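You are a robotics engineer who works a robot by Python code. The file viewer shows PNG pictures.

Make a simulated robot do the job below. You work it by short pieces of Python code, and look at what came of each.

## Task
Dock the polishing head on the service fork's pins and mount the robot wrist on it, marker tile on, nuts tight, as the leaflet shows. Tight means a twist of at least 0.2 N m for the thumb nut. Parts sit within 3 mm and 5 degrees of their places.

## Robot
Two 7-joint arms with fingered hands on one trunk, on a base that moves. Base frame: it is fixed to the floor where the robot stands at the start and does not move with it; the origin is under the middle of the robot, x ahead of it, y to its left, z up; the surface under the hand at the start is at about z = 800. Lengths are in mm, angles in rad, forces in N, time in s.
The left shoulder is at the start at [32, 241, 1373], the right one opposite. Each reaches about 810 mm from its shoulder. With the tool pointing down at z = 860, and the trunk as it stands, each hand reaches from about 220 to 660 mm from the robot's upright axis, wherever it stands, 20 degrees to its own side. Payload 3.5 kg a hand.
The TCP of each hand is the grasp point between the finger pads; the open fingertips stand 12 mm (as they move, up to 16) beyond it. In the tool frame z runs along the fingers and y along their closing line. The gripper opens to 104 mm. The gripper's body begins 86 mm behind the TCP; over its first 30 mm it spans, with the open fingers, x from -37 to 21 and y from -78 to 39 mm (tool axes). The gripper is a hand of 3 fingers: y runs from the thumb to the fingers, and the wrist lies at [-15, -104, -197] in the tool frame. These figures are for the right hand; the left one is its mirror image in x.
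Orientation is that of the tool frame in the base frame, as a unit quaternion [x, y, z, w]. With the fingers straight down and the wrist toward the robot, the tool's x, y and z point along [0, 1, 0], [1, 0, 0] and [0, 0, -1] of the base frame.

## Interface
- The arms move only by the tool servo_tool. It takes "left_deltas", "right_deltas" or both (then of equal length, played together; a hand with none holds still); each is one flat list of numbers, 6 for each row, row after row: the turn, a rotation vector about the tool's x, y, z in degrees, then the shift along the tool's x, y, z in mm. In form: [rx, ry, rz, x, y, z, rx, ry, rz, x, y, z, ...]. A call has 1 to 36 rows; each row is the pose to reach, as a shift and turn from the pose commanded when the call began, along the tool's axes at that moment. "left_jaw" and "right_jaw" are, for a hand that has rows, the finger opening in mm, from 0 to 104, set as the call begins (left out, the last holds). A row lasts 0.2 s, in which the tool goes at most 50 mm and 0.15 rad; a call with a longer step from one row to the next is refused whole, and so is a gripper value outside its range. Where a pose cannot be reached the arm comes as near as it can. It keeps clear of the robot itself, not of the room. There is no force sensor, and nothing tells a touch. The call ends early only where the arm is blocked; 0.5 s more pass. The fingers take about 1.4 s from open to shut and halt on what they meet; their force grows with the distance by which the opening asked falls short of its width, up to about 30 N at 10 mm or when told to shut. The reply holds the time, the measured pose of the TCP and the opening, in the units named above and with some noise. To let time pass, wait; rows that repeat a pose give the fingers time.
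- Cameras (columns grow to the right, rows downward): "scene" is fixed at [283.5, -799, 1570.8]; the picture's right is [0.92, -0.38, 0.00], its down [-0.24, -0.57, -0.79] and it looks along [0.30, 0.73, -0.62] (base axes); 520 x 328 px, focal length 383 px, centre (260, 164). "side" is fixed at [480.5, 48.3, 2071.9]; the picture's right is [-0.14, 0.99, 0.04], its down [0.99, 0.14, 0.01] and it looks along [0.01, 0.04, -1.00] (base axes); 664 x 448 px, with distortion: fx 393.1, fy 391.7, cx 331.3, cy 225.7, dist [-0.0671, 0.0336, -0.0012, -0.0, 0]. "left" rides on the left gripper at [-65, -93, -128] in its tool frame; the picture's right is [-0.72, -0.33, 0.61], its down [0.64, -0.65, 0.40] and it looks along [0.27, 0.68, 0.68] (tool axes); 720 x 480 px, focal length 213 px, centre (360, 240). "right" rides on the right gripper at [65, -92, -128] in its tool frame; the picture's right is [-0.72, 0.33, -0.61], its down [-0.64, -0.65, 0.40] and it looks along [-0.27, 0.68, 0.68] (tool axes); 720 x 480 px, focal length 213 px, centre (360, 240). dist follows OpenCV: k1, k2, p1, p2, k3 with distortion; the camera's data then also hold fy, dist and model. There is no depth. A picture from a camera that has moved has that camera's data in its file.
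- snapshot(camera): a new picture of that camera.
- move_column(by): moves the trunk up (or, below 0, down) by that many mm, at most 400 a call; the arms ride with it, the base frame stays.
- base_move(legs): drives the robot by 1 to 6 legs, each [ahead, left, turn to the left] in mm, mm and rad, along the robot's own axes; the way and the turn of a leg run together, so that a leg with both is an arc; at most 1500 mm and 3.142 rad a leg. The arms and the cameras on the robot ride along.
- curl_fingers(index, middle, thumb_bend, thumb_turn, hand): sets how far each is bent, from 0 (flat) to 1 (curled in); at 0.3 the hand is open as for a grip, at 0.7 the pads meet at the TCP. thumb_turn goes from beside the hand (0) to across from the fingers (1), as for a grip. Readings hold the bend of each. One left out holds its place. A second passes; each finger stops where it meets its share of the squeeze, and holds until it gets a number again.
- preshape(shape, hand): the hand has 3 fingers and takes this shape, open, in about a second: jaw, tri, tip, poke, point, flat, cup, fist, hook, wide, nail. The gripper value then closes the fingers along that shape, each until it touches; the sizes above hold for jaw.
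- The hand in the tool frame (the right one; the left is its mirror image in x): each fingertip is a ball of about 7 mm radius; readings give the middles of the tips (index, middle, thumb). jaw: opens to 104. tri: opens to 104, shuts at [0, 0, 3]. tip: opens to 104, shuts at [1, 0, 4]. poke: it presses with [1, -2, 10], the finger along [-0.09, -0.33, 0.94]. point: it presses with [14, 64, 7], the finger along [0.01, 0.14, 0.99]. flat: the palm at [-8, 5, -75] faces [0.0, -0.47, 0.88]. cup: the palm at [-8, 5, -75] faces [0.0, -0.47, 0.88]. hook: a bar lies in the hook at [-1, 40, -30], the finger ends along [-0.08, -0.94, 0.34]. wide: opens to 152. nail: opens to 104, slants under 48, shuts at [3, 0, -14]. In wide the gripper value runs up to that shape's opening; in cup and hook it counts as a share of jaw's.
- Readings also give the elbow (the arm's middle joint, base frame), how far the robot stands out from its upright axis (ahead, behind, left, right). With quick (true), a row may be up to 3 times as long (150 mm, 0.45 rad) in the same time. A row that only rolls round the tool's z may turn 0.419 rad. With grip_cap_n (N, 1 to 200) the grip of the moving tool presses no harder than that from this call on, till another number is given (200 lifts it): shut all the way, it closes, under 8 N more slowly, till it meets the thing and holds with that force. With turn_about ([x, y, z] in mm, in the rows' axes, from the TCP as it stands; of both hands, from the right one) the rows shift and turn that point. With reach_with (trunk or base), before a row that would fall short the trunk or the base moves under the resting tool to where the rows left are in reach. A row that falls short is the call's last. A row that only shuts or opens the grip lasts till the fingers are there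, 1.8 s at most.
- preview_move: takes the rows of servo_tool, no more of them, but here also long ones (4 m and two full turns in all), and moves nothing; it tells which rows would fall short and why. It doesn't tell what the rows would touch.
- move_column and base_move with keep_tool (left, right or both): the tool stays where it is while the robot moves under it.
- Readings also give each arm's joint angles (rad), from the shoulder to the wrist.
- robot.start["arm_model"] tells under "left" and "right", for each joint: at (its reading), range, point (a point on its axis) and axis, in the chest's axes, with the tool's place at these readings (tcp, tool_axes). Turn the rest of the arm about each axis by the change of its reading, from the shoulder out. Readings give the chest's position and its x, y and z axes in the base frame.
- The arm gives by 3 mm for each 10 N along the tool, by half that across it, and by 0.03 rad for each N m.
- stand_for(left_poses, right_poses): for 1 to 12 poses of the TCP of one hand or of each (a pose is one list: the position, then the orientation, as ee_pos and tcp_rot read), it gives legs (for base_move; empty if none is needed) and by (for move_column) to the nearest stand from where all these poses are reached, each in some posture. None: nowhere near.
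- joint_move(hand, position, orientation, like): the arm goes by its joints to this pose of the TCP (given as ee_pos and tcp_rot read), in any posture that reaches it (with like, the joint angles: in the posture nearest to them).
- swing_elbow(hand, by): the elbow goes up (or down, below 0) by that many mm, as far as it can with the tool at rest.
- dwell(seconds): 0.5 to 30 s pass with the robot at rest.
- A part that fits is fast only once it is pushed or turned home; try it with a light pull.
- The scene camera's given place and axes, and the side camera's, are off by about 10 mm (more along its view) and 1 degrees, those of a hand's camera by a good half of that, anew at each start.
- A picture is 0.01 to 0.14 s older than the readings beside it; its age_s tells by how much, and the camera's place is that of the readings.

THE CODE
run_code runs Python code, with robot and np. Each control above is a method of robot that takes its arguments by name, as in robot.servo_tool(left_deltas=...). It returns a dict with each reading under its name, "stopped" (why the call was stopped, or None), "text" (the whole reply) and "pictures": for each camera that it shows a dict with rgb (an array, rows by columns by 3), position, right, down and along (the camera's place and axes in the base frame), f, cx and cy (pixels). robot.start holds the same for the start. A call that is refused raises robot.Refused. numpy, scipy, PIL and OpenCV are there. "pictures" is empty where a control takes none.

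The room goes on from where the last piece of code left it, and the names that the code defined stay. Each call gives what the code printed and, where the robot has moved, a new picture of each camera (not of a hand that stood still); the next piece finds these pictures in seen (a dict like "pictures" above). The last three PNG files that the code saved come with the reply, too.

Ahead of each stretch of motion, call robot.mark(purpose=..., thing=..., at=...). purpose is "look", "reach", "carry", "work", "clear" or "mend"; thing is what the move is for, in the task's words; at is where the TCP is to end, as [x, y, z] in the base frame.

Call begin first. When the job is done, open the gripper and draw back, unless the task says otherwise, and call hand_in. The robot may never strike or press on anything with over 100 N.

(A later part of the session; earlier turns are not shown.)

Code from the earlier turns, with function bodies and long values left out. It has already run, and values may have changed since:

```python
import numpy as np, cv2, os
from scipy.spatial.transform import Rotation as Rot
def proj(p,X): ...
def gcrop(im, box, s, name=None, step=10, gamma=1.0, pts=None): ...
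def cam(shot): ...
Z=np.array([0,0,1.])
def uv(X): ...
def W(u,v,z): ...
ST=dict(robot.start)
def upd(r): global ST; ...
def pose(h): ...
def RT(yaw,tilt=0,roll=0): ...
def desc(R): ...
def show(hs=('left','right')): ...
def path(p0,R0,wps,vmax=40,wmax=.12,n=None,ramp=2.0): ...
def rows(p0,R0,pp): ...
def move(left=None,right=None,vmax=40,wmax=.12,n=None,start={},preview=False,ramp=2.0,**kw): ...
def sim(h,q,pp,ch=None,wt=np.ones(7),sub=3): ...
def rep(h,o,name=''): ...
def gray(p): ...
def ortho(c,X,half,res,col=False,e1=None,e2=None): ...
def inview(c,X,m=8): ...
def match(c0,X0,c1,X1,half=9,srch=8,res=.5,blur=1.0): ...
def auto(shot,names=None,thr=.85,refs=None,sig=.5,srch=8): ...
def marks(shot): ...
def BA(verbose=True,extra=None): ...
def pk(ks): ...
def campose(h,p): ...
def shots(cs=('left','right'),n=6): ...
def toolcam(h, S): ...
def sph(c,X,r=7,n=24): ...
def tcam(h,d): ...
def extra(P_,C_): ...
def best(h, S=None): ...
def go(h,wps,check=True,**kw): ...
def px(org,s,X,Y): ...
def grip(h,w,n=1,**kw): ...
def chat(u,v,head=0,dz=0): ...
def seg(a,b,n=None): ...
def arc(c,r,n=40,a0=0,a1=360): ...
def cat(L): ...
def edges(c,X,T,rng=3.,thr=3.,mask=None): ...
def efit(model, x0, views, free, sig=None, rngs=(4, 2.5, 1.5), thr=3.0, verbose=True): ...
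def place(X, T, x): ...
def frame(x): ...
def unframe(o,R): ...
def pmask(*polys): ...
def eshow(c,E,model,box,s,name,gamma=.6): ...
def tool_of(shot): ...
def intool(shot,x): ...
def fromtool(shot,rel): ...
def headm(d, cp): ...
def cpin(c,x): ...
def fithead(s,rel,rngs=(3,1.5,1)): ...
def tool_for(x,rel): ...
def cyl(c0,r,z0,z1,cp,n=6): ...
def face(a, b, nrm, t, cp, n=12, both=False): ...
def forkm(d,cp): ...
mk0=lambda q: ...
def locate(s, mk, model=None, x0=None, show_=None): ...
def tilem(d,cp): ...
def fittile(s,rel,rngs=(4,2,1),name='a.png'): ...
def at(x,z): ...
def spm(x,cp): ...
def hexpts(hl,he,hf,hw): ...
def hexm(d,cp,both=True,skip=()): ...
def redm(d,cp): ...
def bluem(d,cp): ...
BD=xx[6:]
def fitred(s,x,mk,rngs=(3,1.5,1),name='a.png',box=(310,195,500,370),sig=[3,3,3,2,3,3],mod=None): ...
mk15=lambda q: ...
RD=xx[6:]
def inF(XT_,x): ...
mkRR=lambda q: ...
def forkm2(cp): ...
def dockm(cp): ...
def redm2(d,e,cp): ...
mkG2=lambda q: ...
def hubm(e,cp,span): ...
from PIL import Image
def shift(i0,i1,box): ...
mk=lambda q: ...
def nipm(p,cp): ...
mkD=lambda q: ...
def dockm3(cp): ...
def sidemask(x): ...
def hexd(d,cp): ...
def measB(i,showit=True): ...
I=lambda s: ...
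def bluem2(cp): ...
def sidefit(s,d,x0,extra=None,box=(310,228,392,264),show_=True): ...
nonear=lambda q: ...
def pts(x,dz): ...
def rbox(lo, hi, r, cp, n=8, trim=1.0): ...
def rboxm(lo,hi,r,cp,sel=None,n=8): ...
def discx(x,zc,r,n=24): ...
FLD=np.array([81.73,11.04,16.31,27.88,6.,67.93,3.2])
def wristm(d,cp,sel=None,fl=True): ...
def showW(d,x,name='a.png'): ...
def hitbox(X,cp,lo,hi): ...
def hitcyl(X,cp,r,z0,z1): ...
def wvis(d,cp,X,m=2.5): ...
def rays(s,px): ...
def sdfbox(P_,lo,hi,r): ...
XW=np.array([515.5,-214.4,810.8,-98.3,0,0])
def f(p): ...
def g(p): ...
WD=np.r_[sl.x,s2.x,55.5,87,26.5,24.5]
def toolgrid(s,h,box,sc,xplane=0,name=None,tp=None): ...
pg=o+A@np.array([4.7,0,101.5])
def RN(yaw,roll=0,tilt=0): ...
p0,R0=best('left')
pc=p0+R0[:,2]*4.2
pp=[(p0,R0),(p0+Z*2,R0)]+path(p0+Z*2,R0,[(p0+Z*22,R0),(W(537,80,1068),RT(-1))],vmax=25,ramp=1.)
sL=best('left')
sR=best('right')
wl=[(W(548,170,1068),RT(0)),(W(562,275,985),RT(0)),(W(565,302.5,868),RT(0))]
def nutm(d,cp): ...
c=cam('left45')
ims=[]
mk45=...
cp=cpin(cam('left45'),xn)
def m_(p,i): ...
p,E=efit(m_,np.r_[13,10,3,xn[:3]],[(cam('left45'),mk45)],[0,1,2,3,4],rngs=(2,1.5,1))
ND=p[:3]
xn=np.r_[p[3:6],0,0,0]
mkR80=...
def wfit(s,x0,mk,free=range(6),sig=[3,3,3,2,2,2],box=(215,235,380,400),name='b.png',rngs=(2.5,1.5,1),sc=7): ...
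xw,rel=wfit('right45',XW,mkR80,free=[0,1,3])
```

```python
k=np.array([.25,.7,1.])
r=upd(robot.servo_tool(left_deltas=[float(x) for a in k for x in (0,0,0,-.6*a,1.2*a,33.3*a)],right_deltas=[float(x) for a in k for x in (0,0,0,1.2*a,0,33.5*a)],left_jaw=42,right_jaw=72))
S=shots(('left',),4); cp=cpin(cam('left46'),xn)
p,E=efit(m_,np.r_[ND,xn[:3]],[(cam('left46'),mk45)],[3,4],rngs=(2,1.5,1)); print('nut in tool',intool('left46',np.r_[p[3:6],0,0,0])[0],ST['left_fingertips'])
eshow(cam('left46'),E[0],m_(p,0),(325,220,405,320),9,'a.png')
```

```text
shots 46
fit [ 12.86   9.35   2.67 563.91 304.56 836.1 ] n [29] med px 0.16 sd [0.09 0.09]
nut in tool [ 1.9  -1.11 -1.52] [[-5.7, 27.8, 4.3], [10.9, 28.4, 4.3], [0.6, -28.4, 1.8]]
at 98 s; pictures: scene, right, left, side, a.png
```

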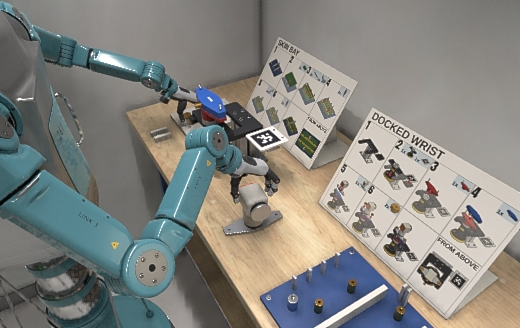

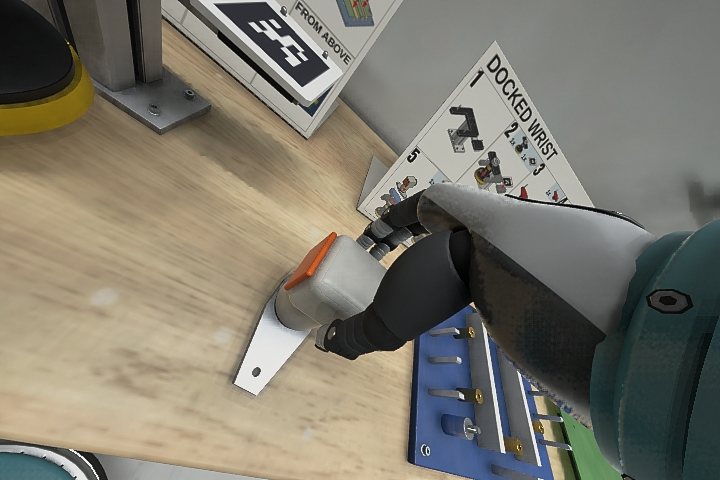

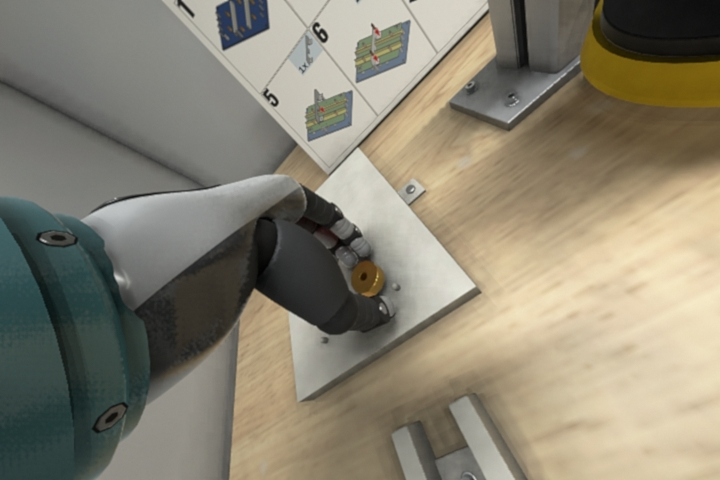

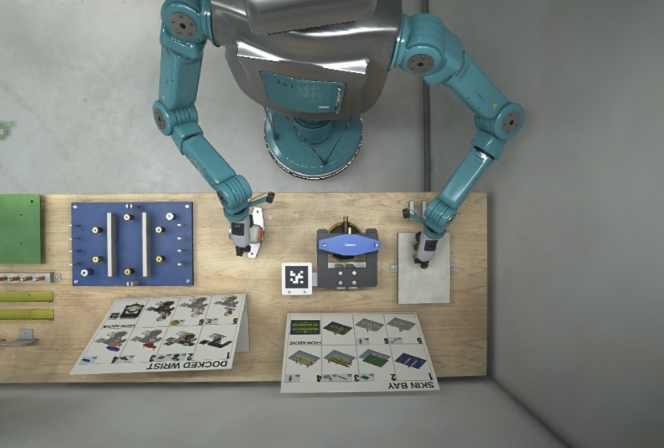

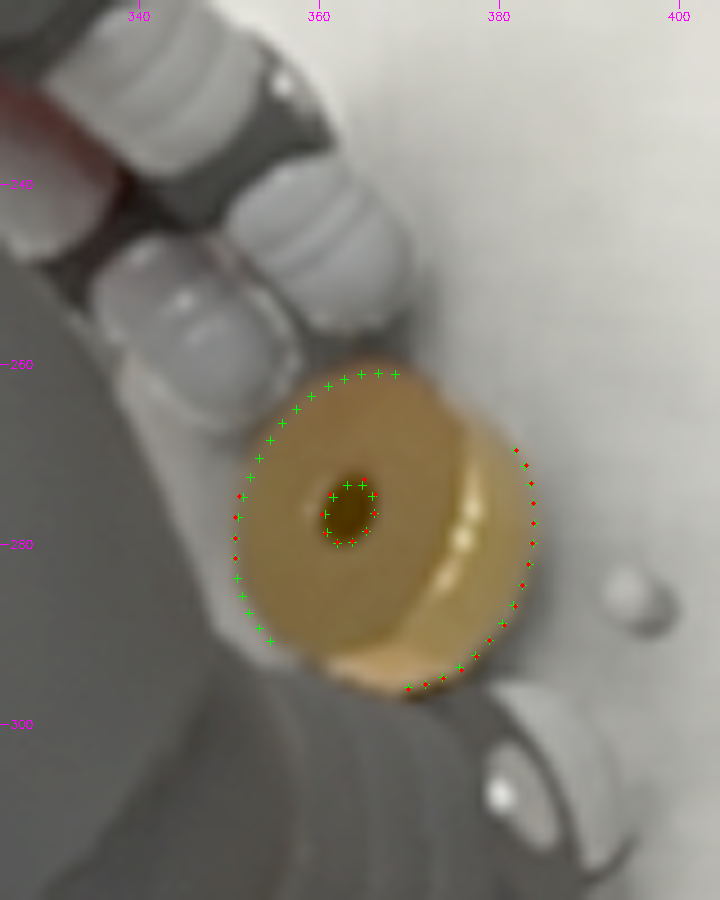

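```python
r=upd(robot.servo_tool(left_deltas=[0.]*6,left_jaw=0,right_deltas=[0.]*6,right_jaw=0,grip_cap_n=22))
for h in('left','right'): print(h,ST[h+'_gripper_width'],ST[h+'_fingertips'])
S=shots(('left','right'),6)
mkN=pmask([(0,190),(290,170),(340,200),(375,240),(374,262),(352,272),(343,280),(356,290),(384,296),(396,312),(392,328),(365,342),(320,338),(250,290),(150,410),(100,480),(0,480)])
cp=cpin(cam('left47'),xn)
p,E=efit(m_,p,[(cam('left47'),mkN)],[3,4],rngs=(2,1.5,1)); print('nut in tool',intool('left47',np.r_[p[3:6],0,0,0])[0])
eshow(cam('left47'),E[0],m_(p,0),(325,220,405,320),9,'a.png')
mkR55=pmask([(720,190),(430,170),(385,200),(350,235),(362,255),(385,268),(372,305),(345,315),(316,325),(316,352),(355,365),(410,352),(470,300),(570,410),(620,480),(720,480)])
xw,relW=wfit('right47',xw,mkR55,free=[0,1,3],box=(225,220,395,405))
```

```text
left 17.0 [[-7.0, 14.5, 3.8], [10.6, 17.4, 4.0], [-0.2, -17.3, 2.7]]
right 50.1 [[5.6, 35.1, 4.3], [-11.0, 34.6, 3.7], [-0.5, -32.0, 3.6]]
shots 47
fit [ 12.86   9.35   2.67 564.85 304.65 836.1 ] n [25] med px 0.09 sd [0.11 0.08]
nut in tool [ 2.21 -0.18 -1.2 ]
fit [ 514.63 -215.29  810.8   -97.72    0.      0.  ] n [113] med px 0.16 sd [0.08 0.05 0.07]
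rel [  4.07   0.27 100.57] [-179.87    0.02  179.84]
at 100 s; pictures: scene, right, left, side, a.png, b.png
```

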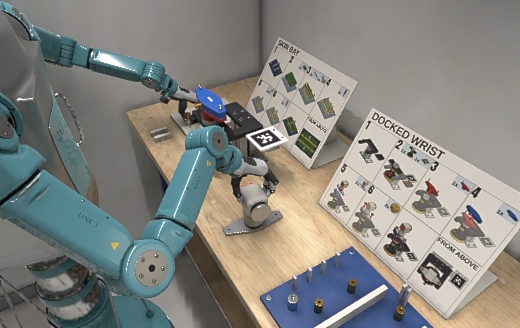

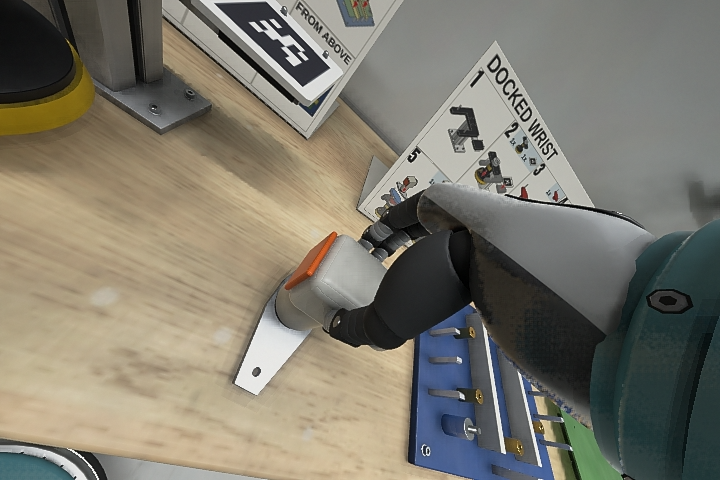

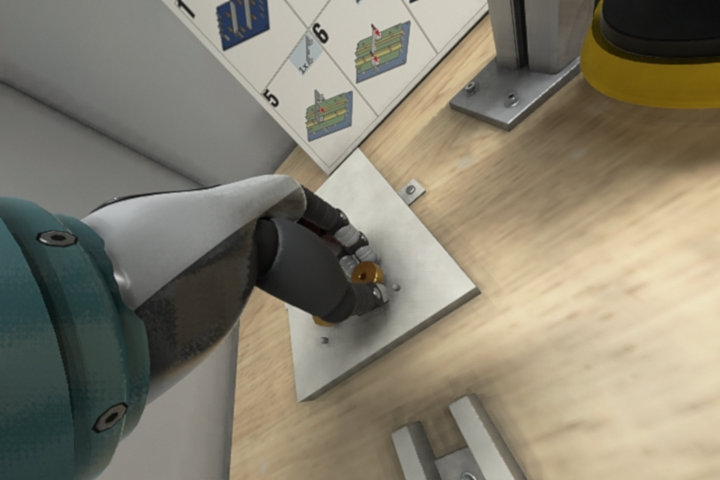

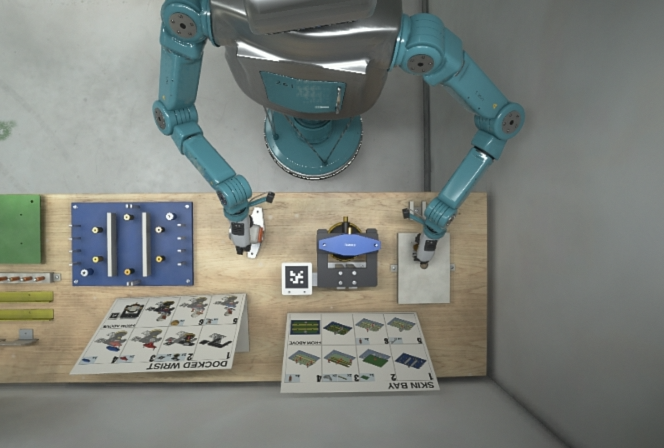

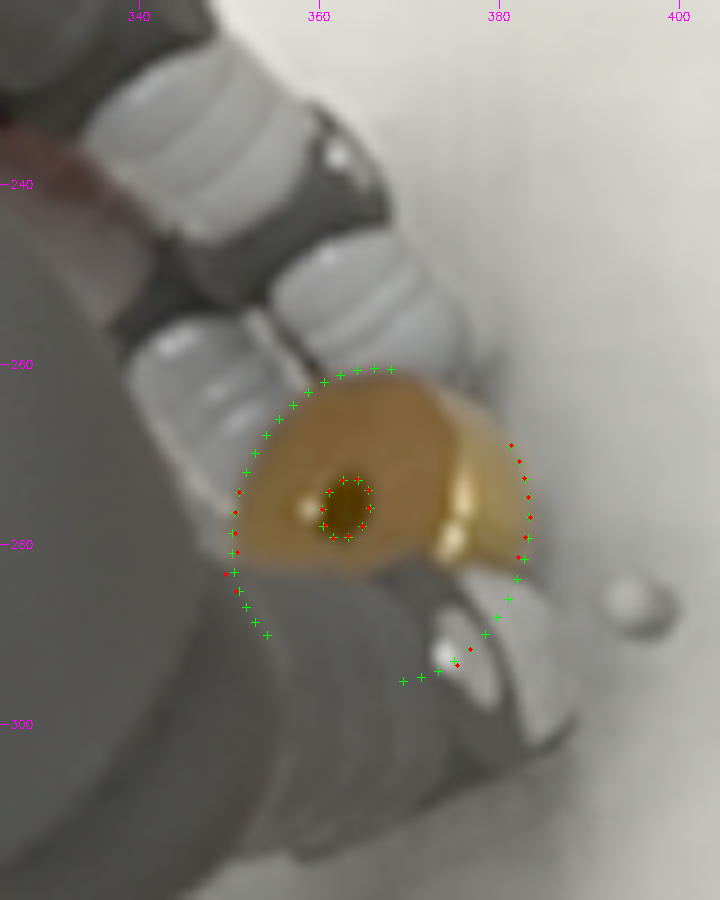

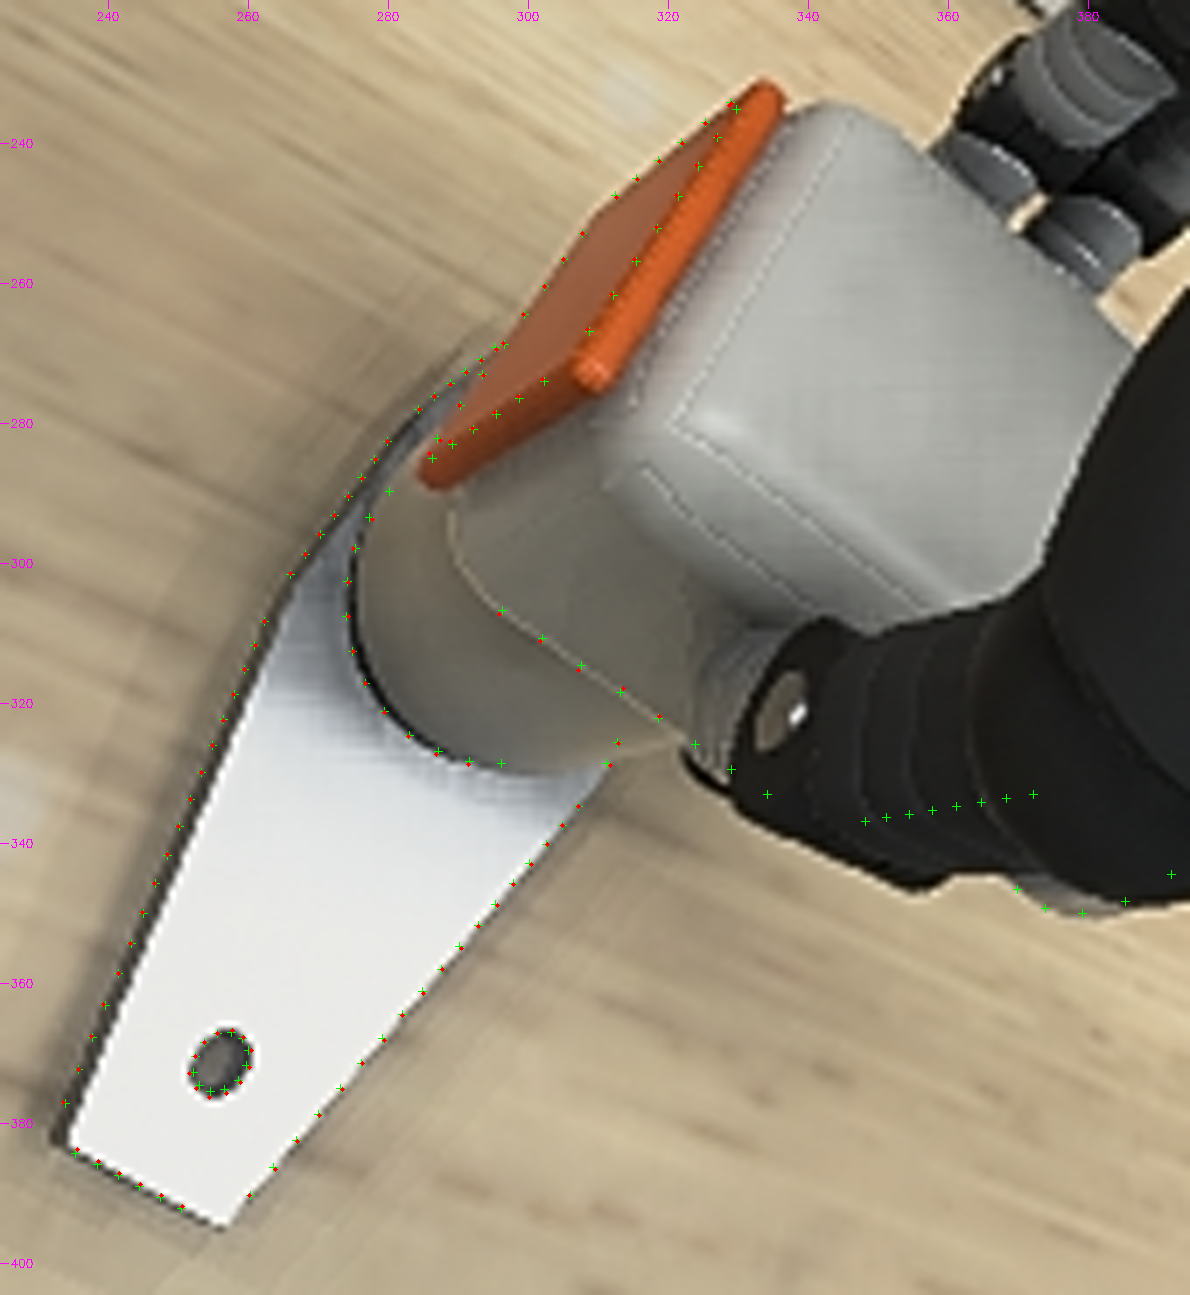

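```python
relN=intool('left47',np.r_[p[3:6],0,0,0])
robot.mark(purpose='carry',thing='robot wrist',at=[float(x) for x in W(548,70.4,1143)])
k=np.array([.2,.65,1.])
r=upd(robot.servo_tool(left_deltas=[float(x) for a in k for x in (0,0,0,0,0,-35*a)],right_deltas=[float(x) for a in k for x in (0,0,0,0,0,-35*a)]))
for h in('left','right'): print(h,ST[h+'_gripper_width'],ST[h+'_fingertips'])
S=shots(('left','right'),6)
for nm,bx in dict(hole=(357,269,370,282),rim=(372,268,386,281)).items(): print(nm,shift(I('left47'),I('left48'),bx))
Image.fromarray(np.hstack([gcrop(I(s),(325,220,405,320),8,gamma=.7) for s in('left47','left48')])).save('a.png')
xw,rel=wfit('right48',fromtool('right48',relW),mkR55,box=(225,220,395,405))
```

```text
left 17.0 [[-6.6, 15.7, 3.7], [10.6, 17.4, 4.0], [-1.1, -16.0, 3.3]]
right 49.2 [[5.6, 35.1, 4.3], [-11.0, 34.6, 3.7], [-0.5, -32.0, 3.6]]
shots 48
hole (array([ 0.53, -1.14]), 0.926)
rim (array([ 0.46, -1.52]), 0.769)
fit [ 514.19 -213.32  844.85  -98.42    0.71    0.25] n [105] med px 0.12 sd [0.09 0.11 0.54 0.09 0.07 0.2 ]
rel [  5.12   0.29 102.27] [ 179.77   -0.59 -179.41]
at 101 s; pictures: scene, right, left, side, a.png, b.png
```

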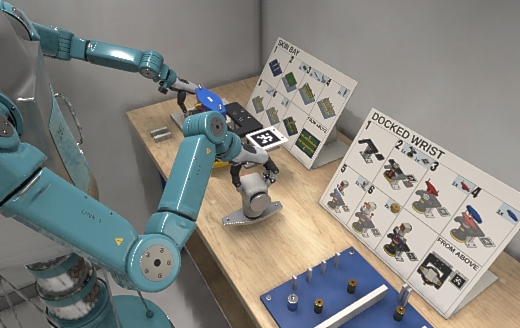

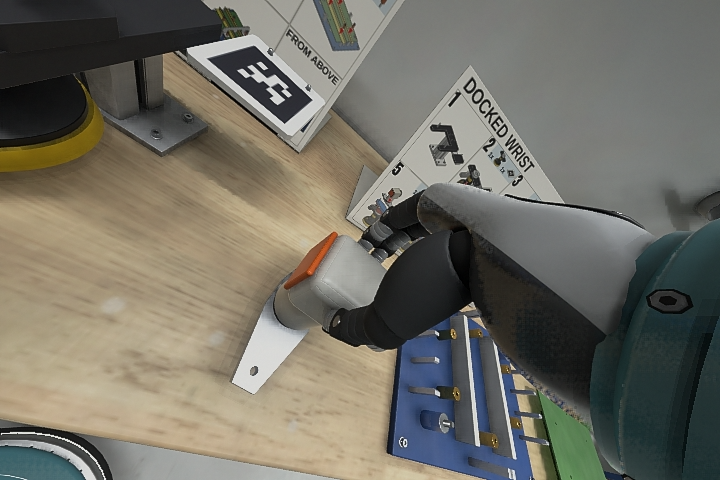

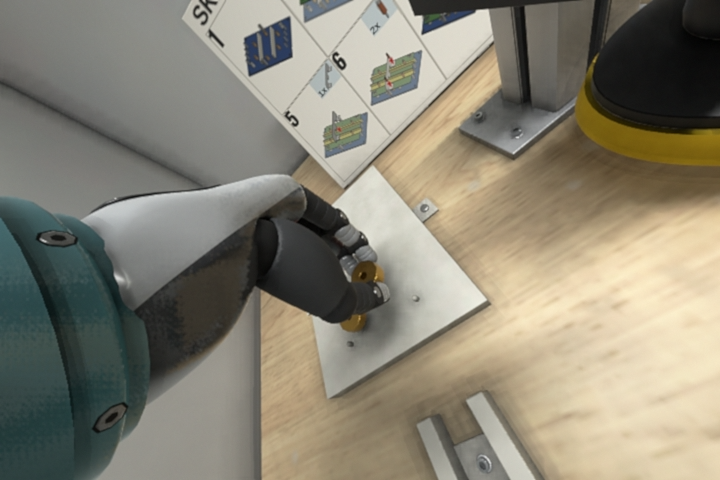

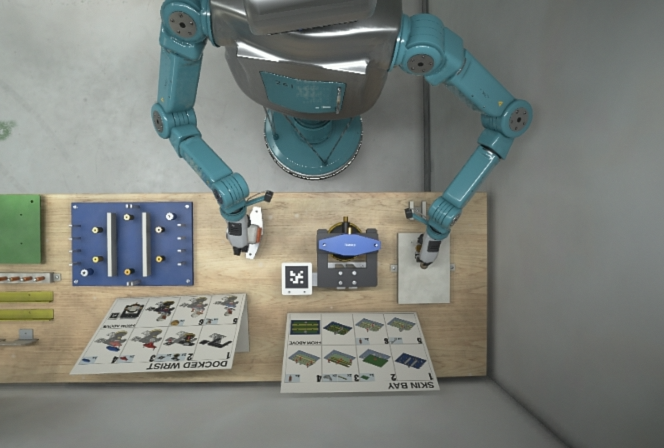

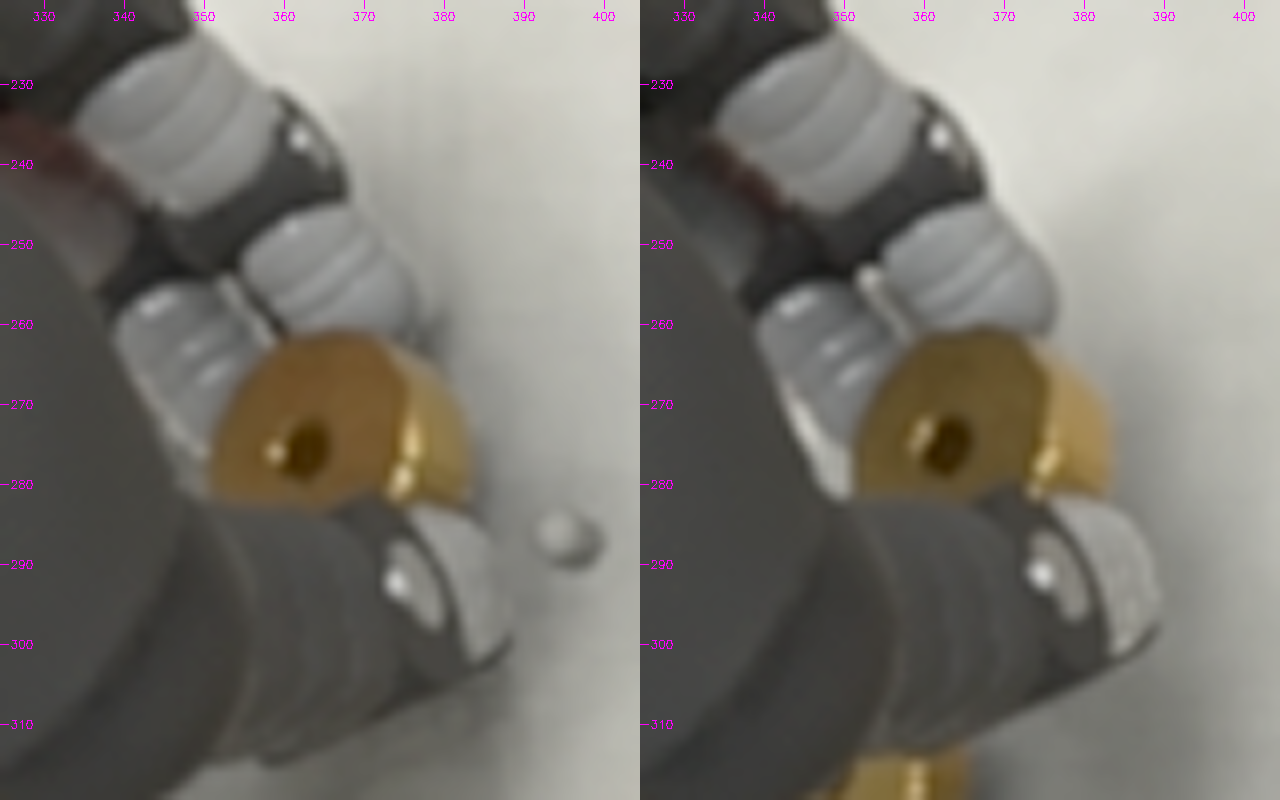

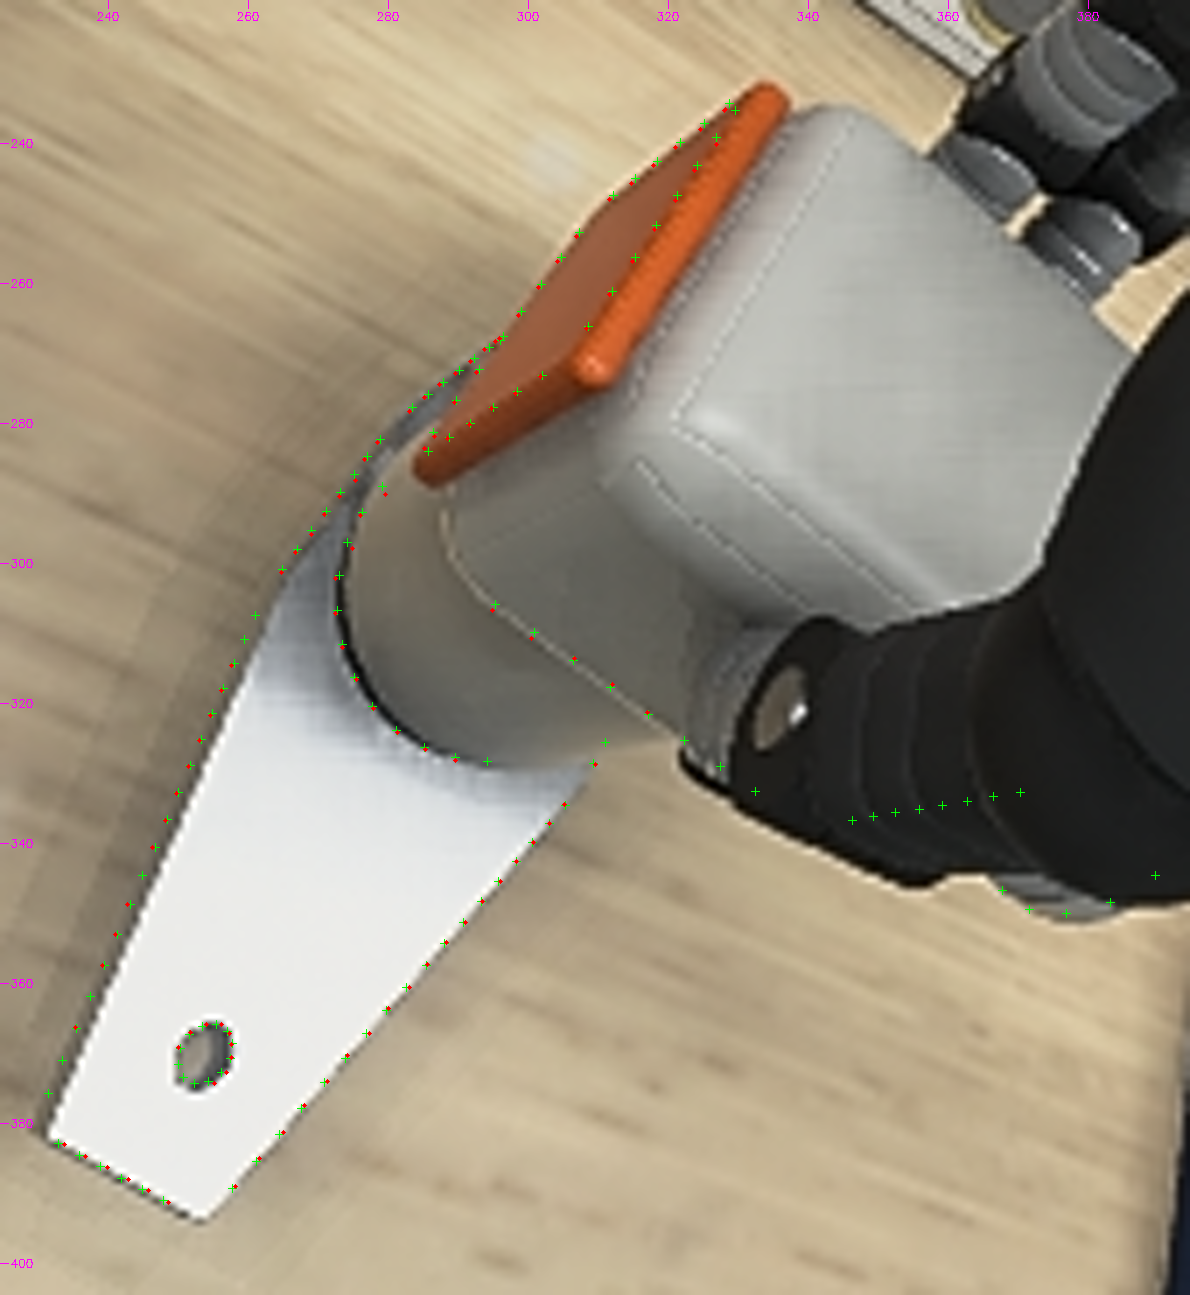

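```python
relW=rel
sL=best('left'); sR=best('right')
XS=np.array([543.9,70.5,1034.4,-.8,0,0])   # blue top
pw,Rw=tool_for(at(XS,1074.5),relW); print(uv(pw),desc(Rw))
wr=[(W(512,-215,1035),RT(-3)),(W(512,-180,1135),RT(20)),(W(528,-70,1183),RT(58)),(pw,Rw)]
wl=[(W(560,290,960),RT(0)),(W(544,242,1076),RT(0))]
rep('left',sim('left',ST['left_joint angles'],path(*sL,wl)),'simL'); rep('right',sim('right',ST['right_joint angles'],path(*sR,wr)),'simR')
r=move(left=wl,right=wr,start={'left':sL,'right':sR},vmax=34,wmax=.11,preview=True)
```

```text
[ 547.96   69.8  1176.82] [89.79 -0.22 -0.59]
simL elbow vmax 467 zmin 1143 end elbow [ 259.  455. 1191.] wrist vmax 316 q [ 0.8   1.17 -0.57  2.15  0.91 -1.48  0.88] margin [1.58 1.32 1.87 0.36 1.96 0.53 2.12]
simR elbow vmax -178 zmin 1046 end elbow [ 338. -178. 1282.] wrist vmax -35 q [ 1.59 -0.41 -0.66  0.59  1.21 -1.55 -0.83] margin [ 1.37 -0.01  1.82  0.5   1.66  0.12  2.18]
20 rows every row is in reach
left fingertips at the last pose, as now bent (base frame): [[522.0, 311.0, 1071.0], [521.0, 329.0, 1071.0], [490.0, 313.0, 1072.0]]
right fingertips at the last pose, as now bent (base frame): [[524.0, 180.0, 1172.0], [541.0, 182.0, 1172.0], [539.0, 115.0, 1173.0]]
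at 101 s; pictures: scene, side
```

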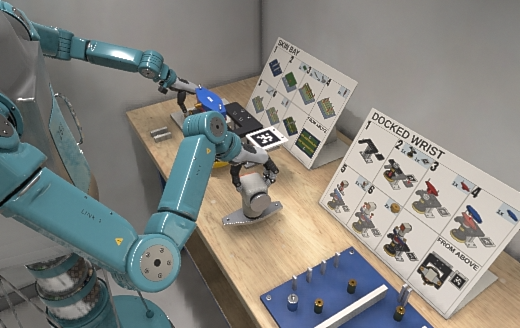

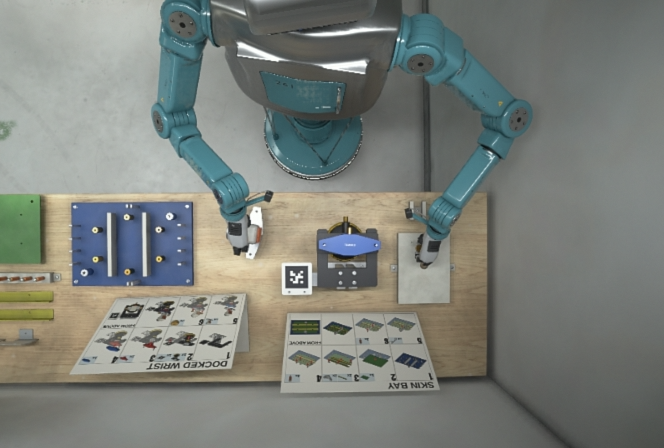

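```python
wr=[(W(512,-215,1035),RT(-3)),(W(512,-180,1135),RT(20)),(W(528,-70,1185),RT(58)),(pw+Z*3,Rw)]
r=move(left=wl,right=wr,start={'left':sL,'right':sR},vmax=34,wmax=.11); show(['left','right'])
S=shots(('left','right','side','scene'),8)
Image.fromarray(I('left49')).resize((1440,960),Image.LANCZOS).save('a.png'); Image.fromarray(I('right49')).resize((1440,960),Image.LANCZOS).save('b.png')
```

```text
left uvz [ 546.51  242.8  1075.6 ] yaw,tilt,roll [0.19 0.16 0.01] w 16.7 elbow [ 261.06  455.7  1189.4 ] q [0.827, 1.166, -0.585, 2.145, 0.916, -1.496, 0.88]
right uvz [ 550.21   71.52 1179.2 ] yaw,tilt,roll [89.34 -0.06 -0.81] w 48.7 elbow [ 341.08 -193.55 1301.9 ] q [1.716, -0.333, -1.065, 0.571, 1.648, -1.417, -0.805]
t 105.2 base [45.5, -23.5, -0.001] chest [69.9, -24.0, 1271.9] [0.9967, 0.0013, -0.0812]
shots 49
at 105 s; pictures: scene, right, left, side, a.png, b.png
```

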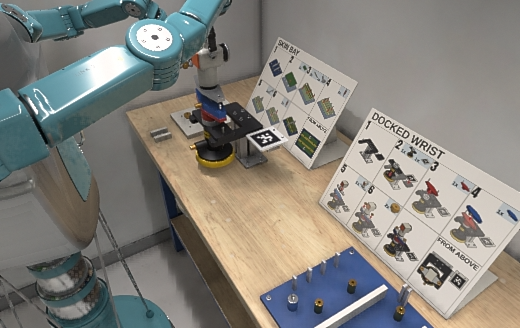

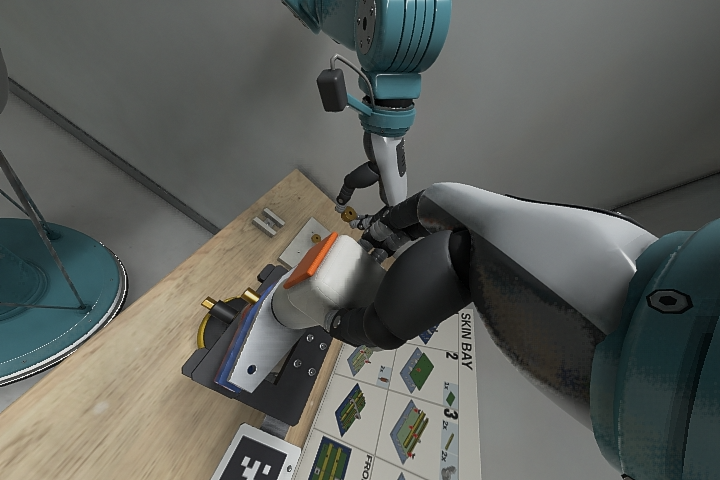

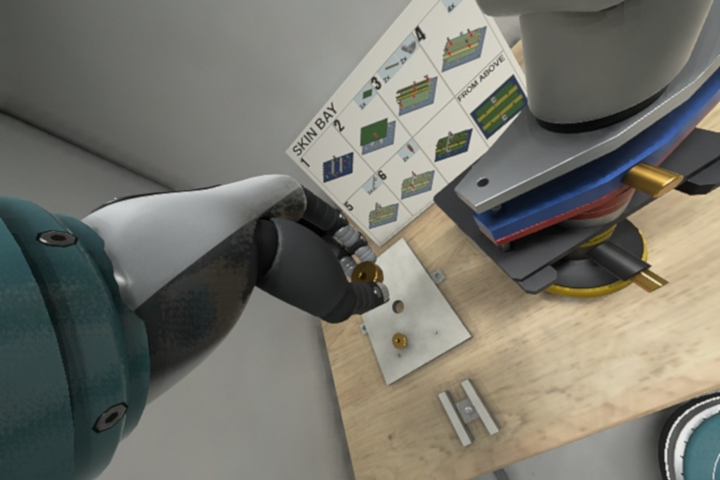

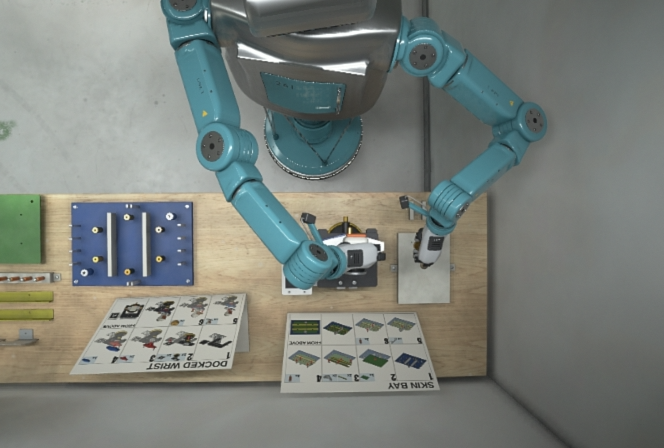

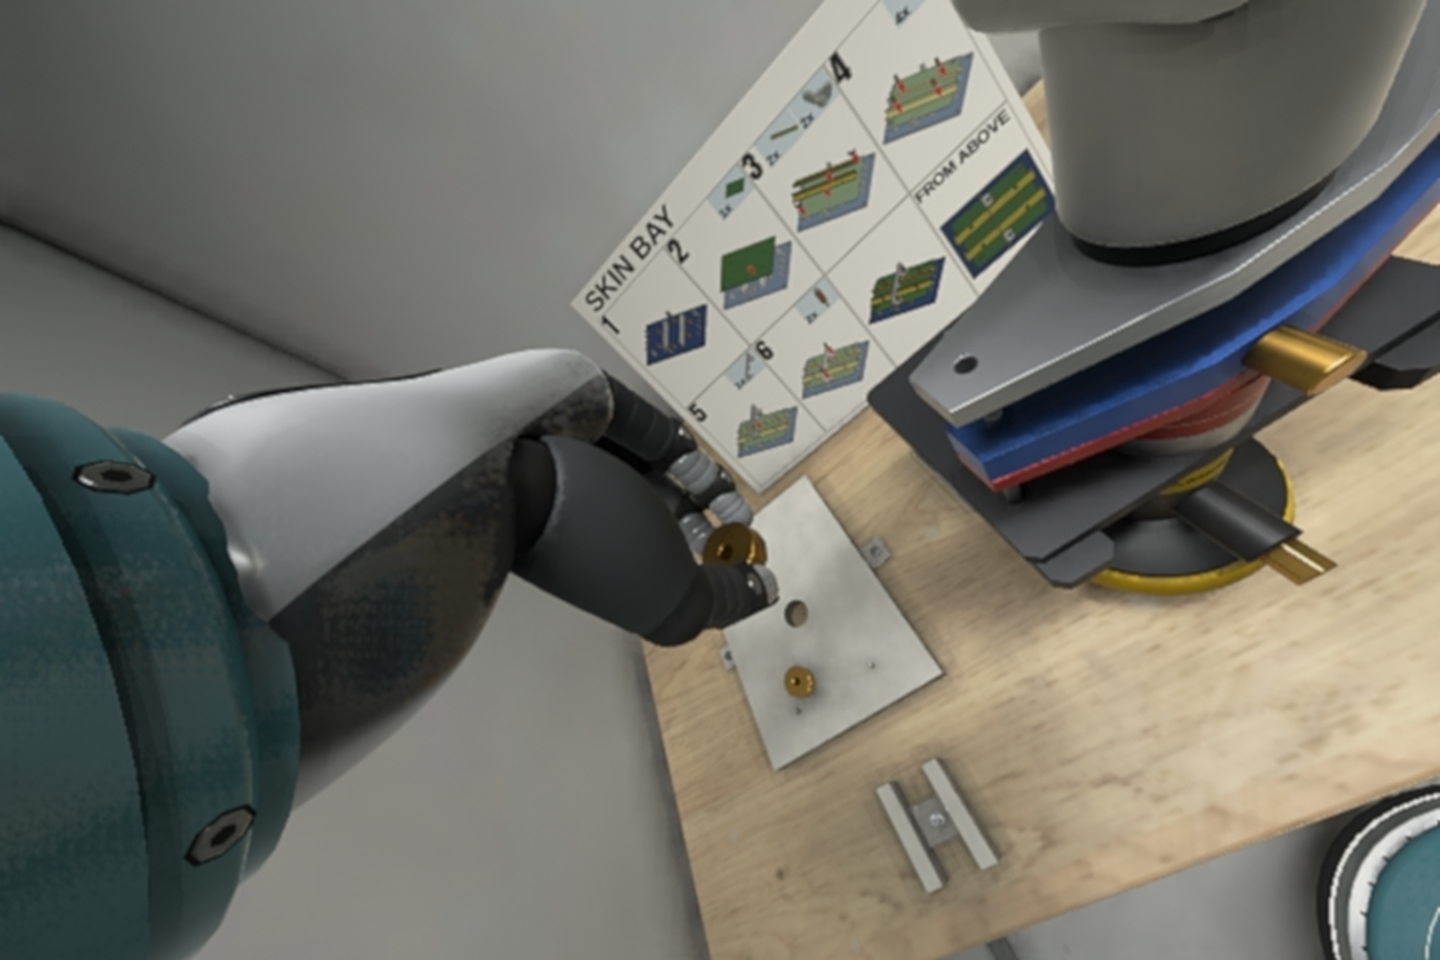

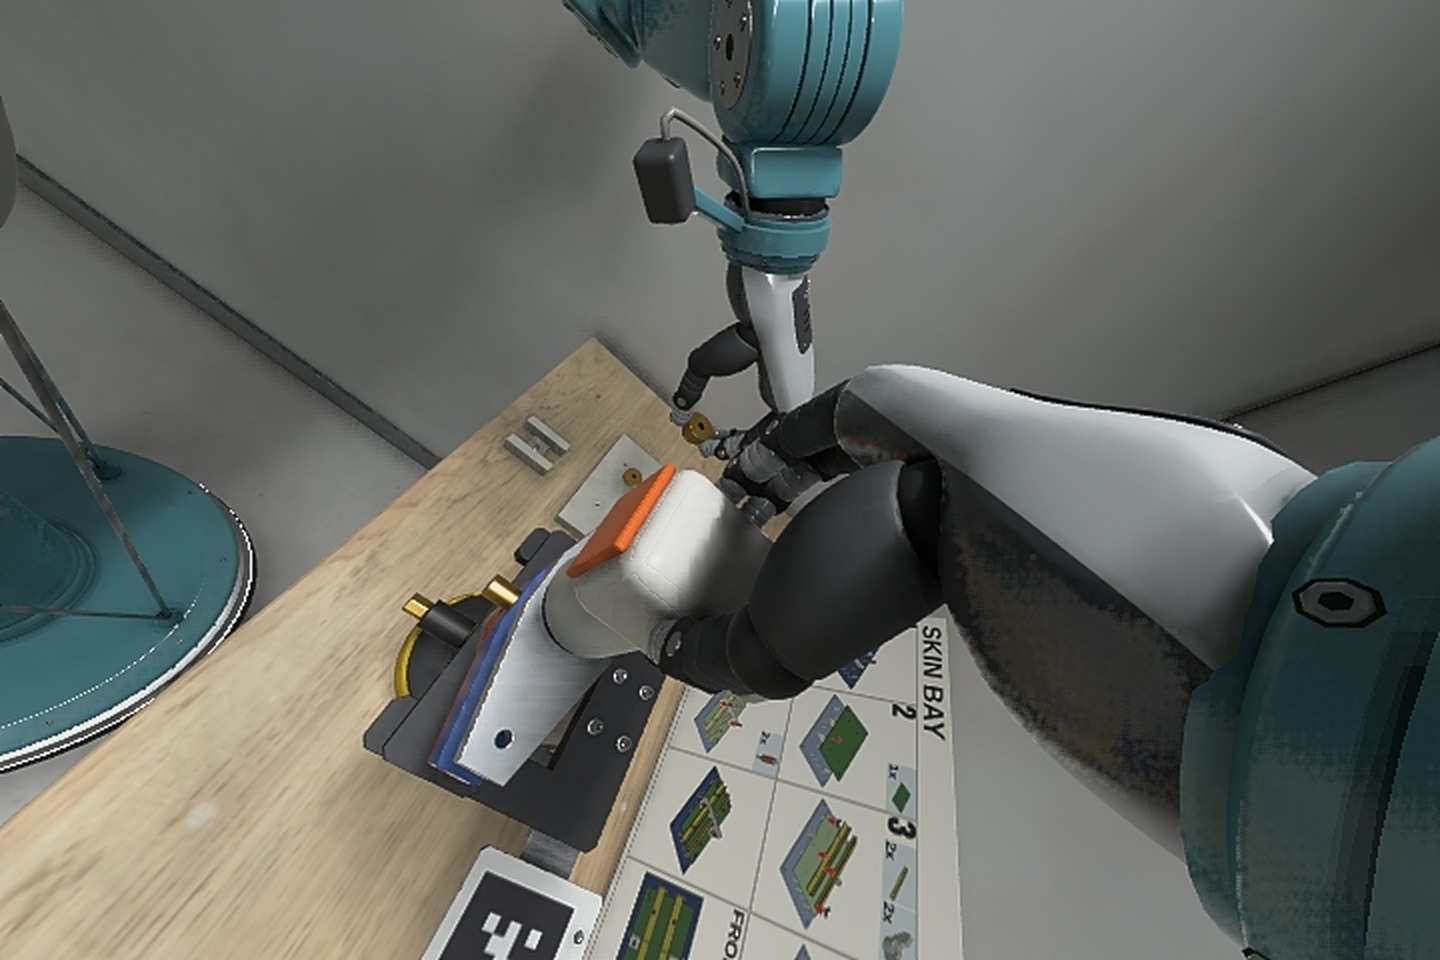

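```python
xw=fromtool('right49',relW); print(xw)
def hexall(d,cp,top=True,bot=True,n=1):
    hl,he,hf,hw,t=d[:5]; P_=hexpts(hl,he,hf,hw); L=[]
    for i in range(8):
        a,b=P_[i],P_[(i+1)%8]; e=(b-a)/np.linalg.norm(b-a); nn=np.array([e[1],-e[0]]); nn*=np.sign(nn@(a+b)); ln=np.linalg.norm(b-a)
        A=np.array([*(a+2*e),0]); B=np.array([*(b-2*e),0]); m=max(3,int(ln/4*n))
        if top: L.append(seg(A,B,m))
        if bot and (cp[:2]-a)@nn>0: L.append(seg(A-Z*t,B-Z*t,m))
    return cat(L)
def over(s,box,sc,xw):
    c=cam(s); im=gcrop(I(s),box,sc,None,20,.75)
    for (X,T),col in ((place(*cat([hexall(FLD,cpin(c,xw))]+[arc([0,k*67.93,0],3.2,10) for k in(1,-1)]),xw),(0,255,0)),(place(*cat([hexall(BD,cpin(c,XS))]+[arc([0,k*67.93,0],3.2,10) for k in(1,-1)]),XS),(255,255,0)),(place(*hexall(RD,cpin(c,XS),top=False),at(XS,1014.7)),(255,0,255))):
        for u,v in proj(c,X): cv2.circle(im,(int(round((u-box[0]+.5)*sc)),int(round((v-box[1]+.5)*sc))),2,col,-1)
    return im
Image.fromarray(over('left49',(440,110,700,260),5,xw)).save('a.png')
Image.fromarray(over('right49',(200,275,310,405),8,xw)).save('b.png')
a=over('scene49',(185,70,240,130),14,xw); b=over('side49',(340,220,395,280),14,xw)
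Image.fromarray(np.hstack([a,b])).save('c.png')
```

```text
[ 547.82   71.67 1076.48   -1.21   -0.     -0.24]
at 105 s; pictures: a.png, b.png, c.png
```

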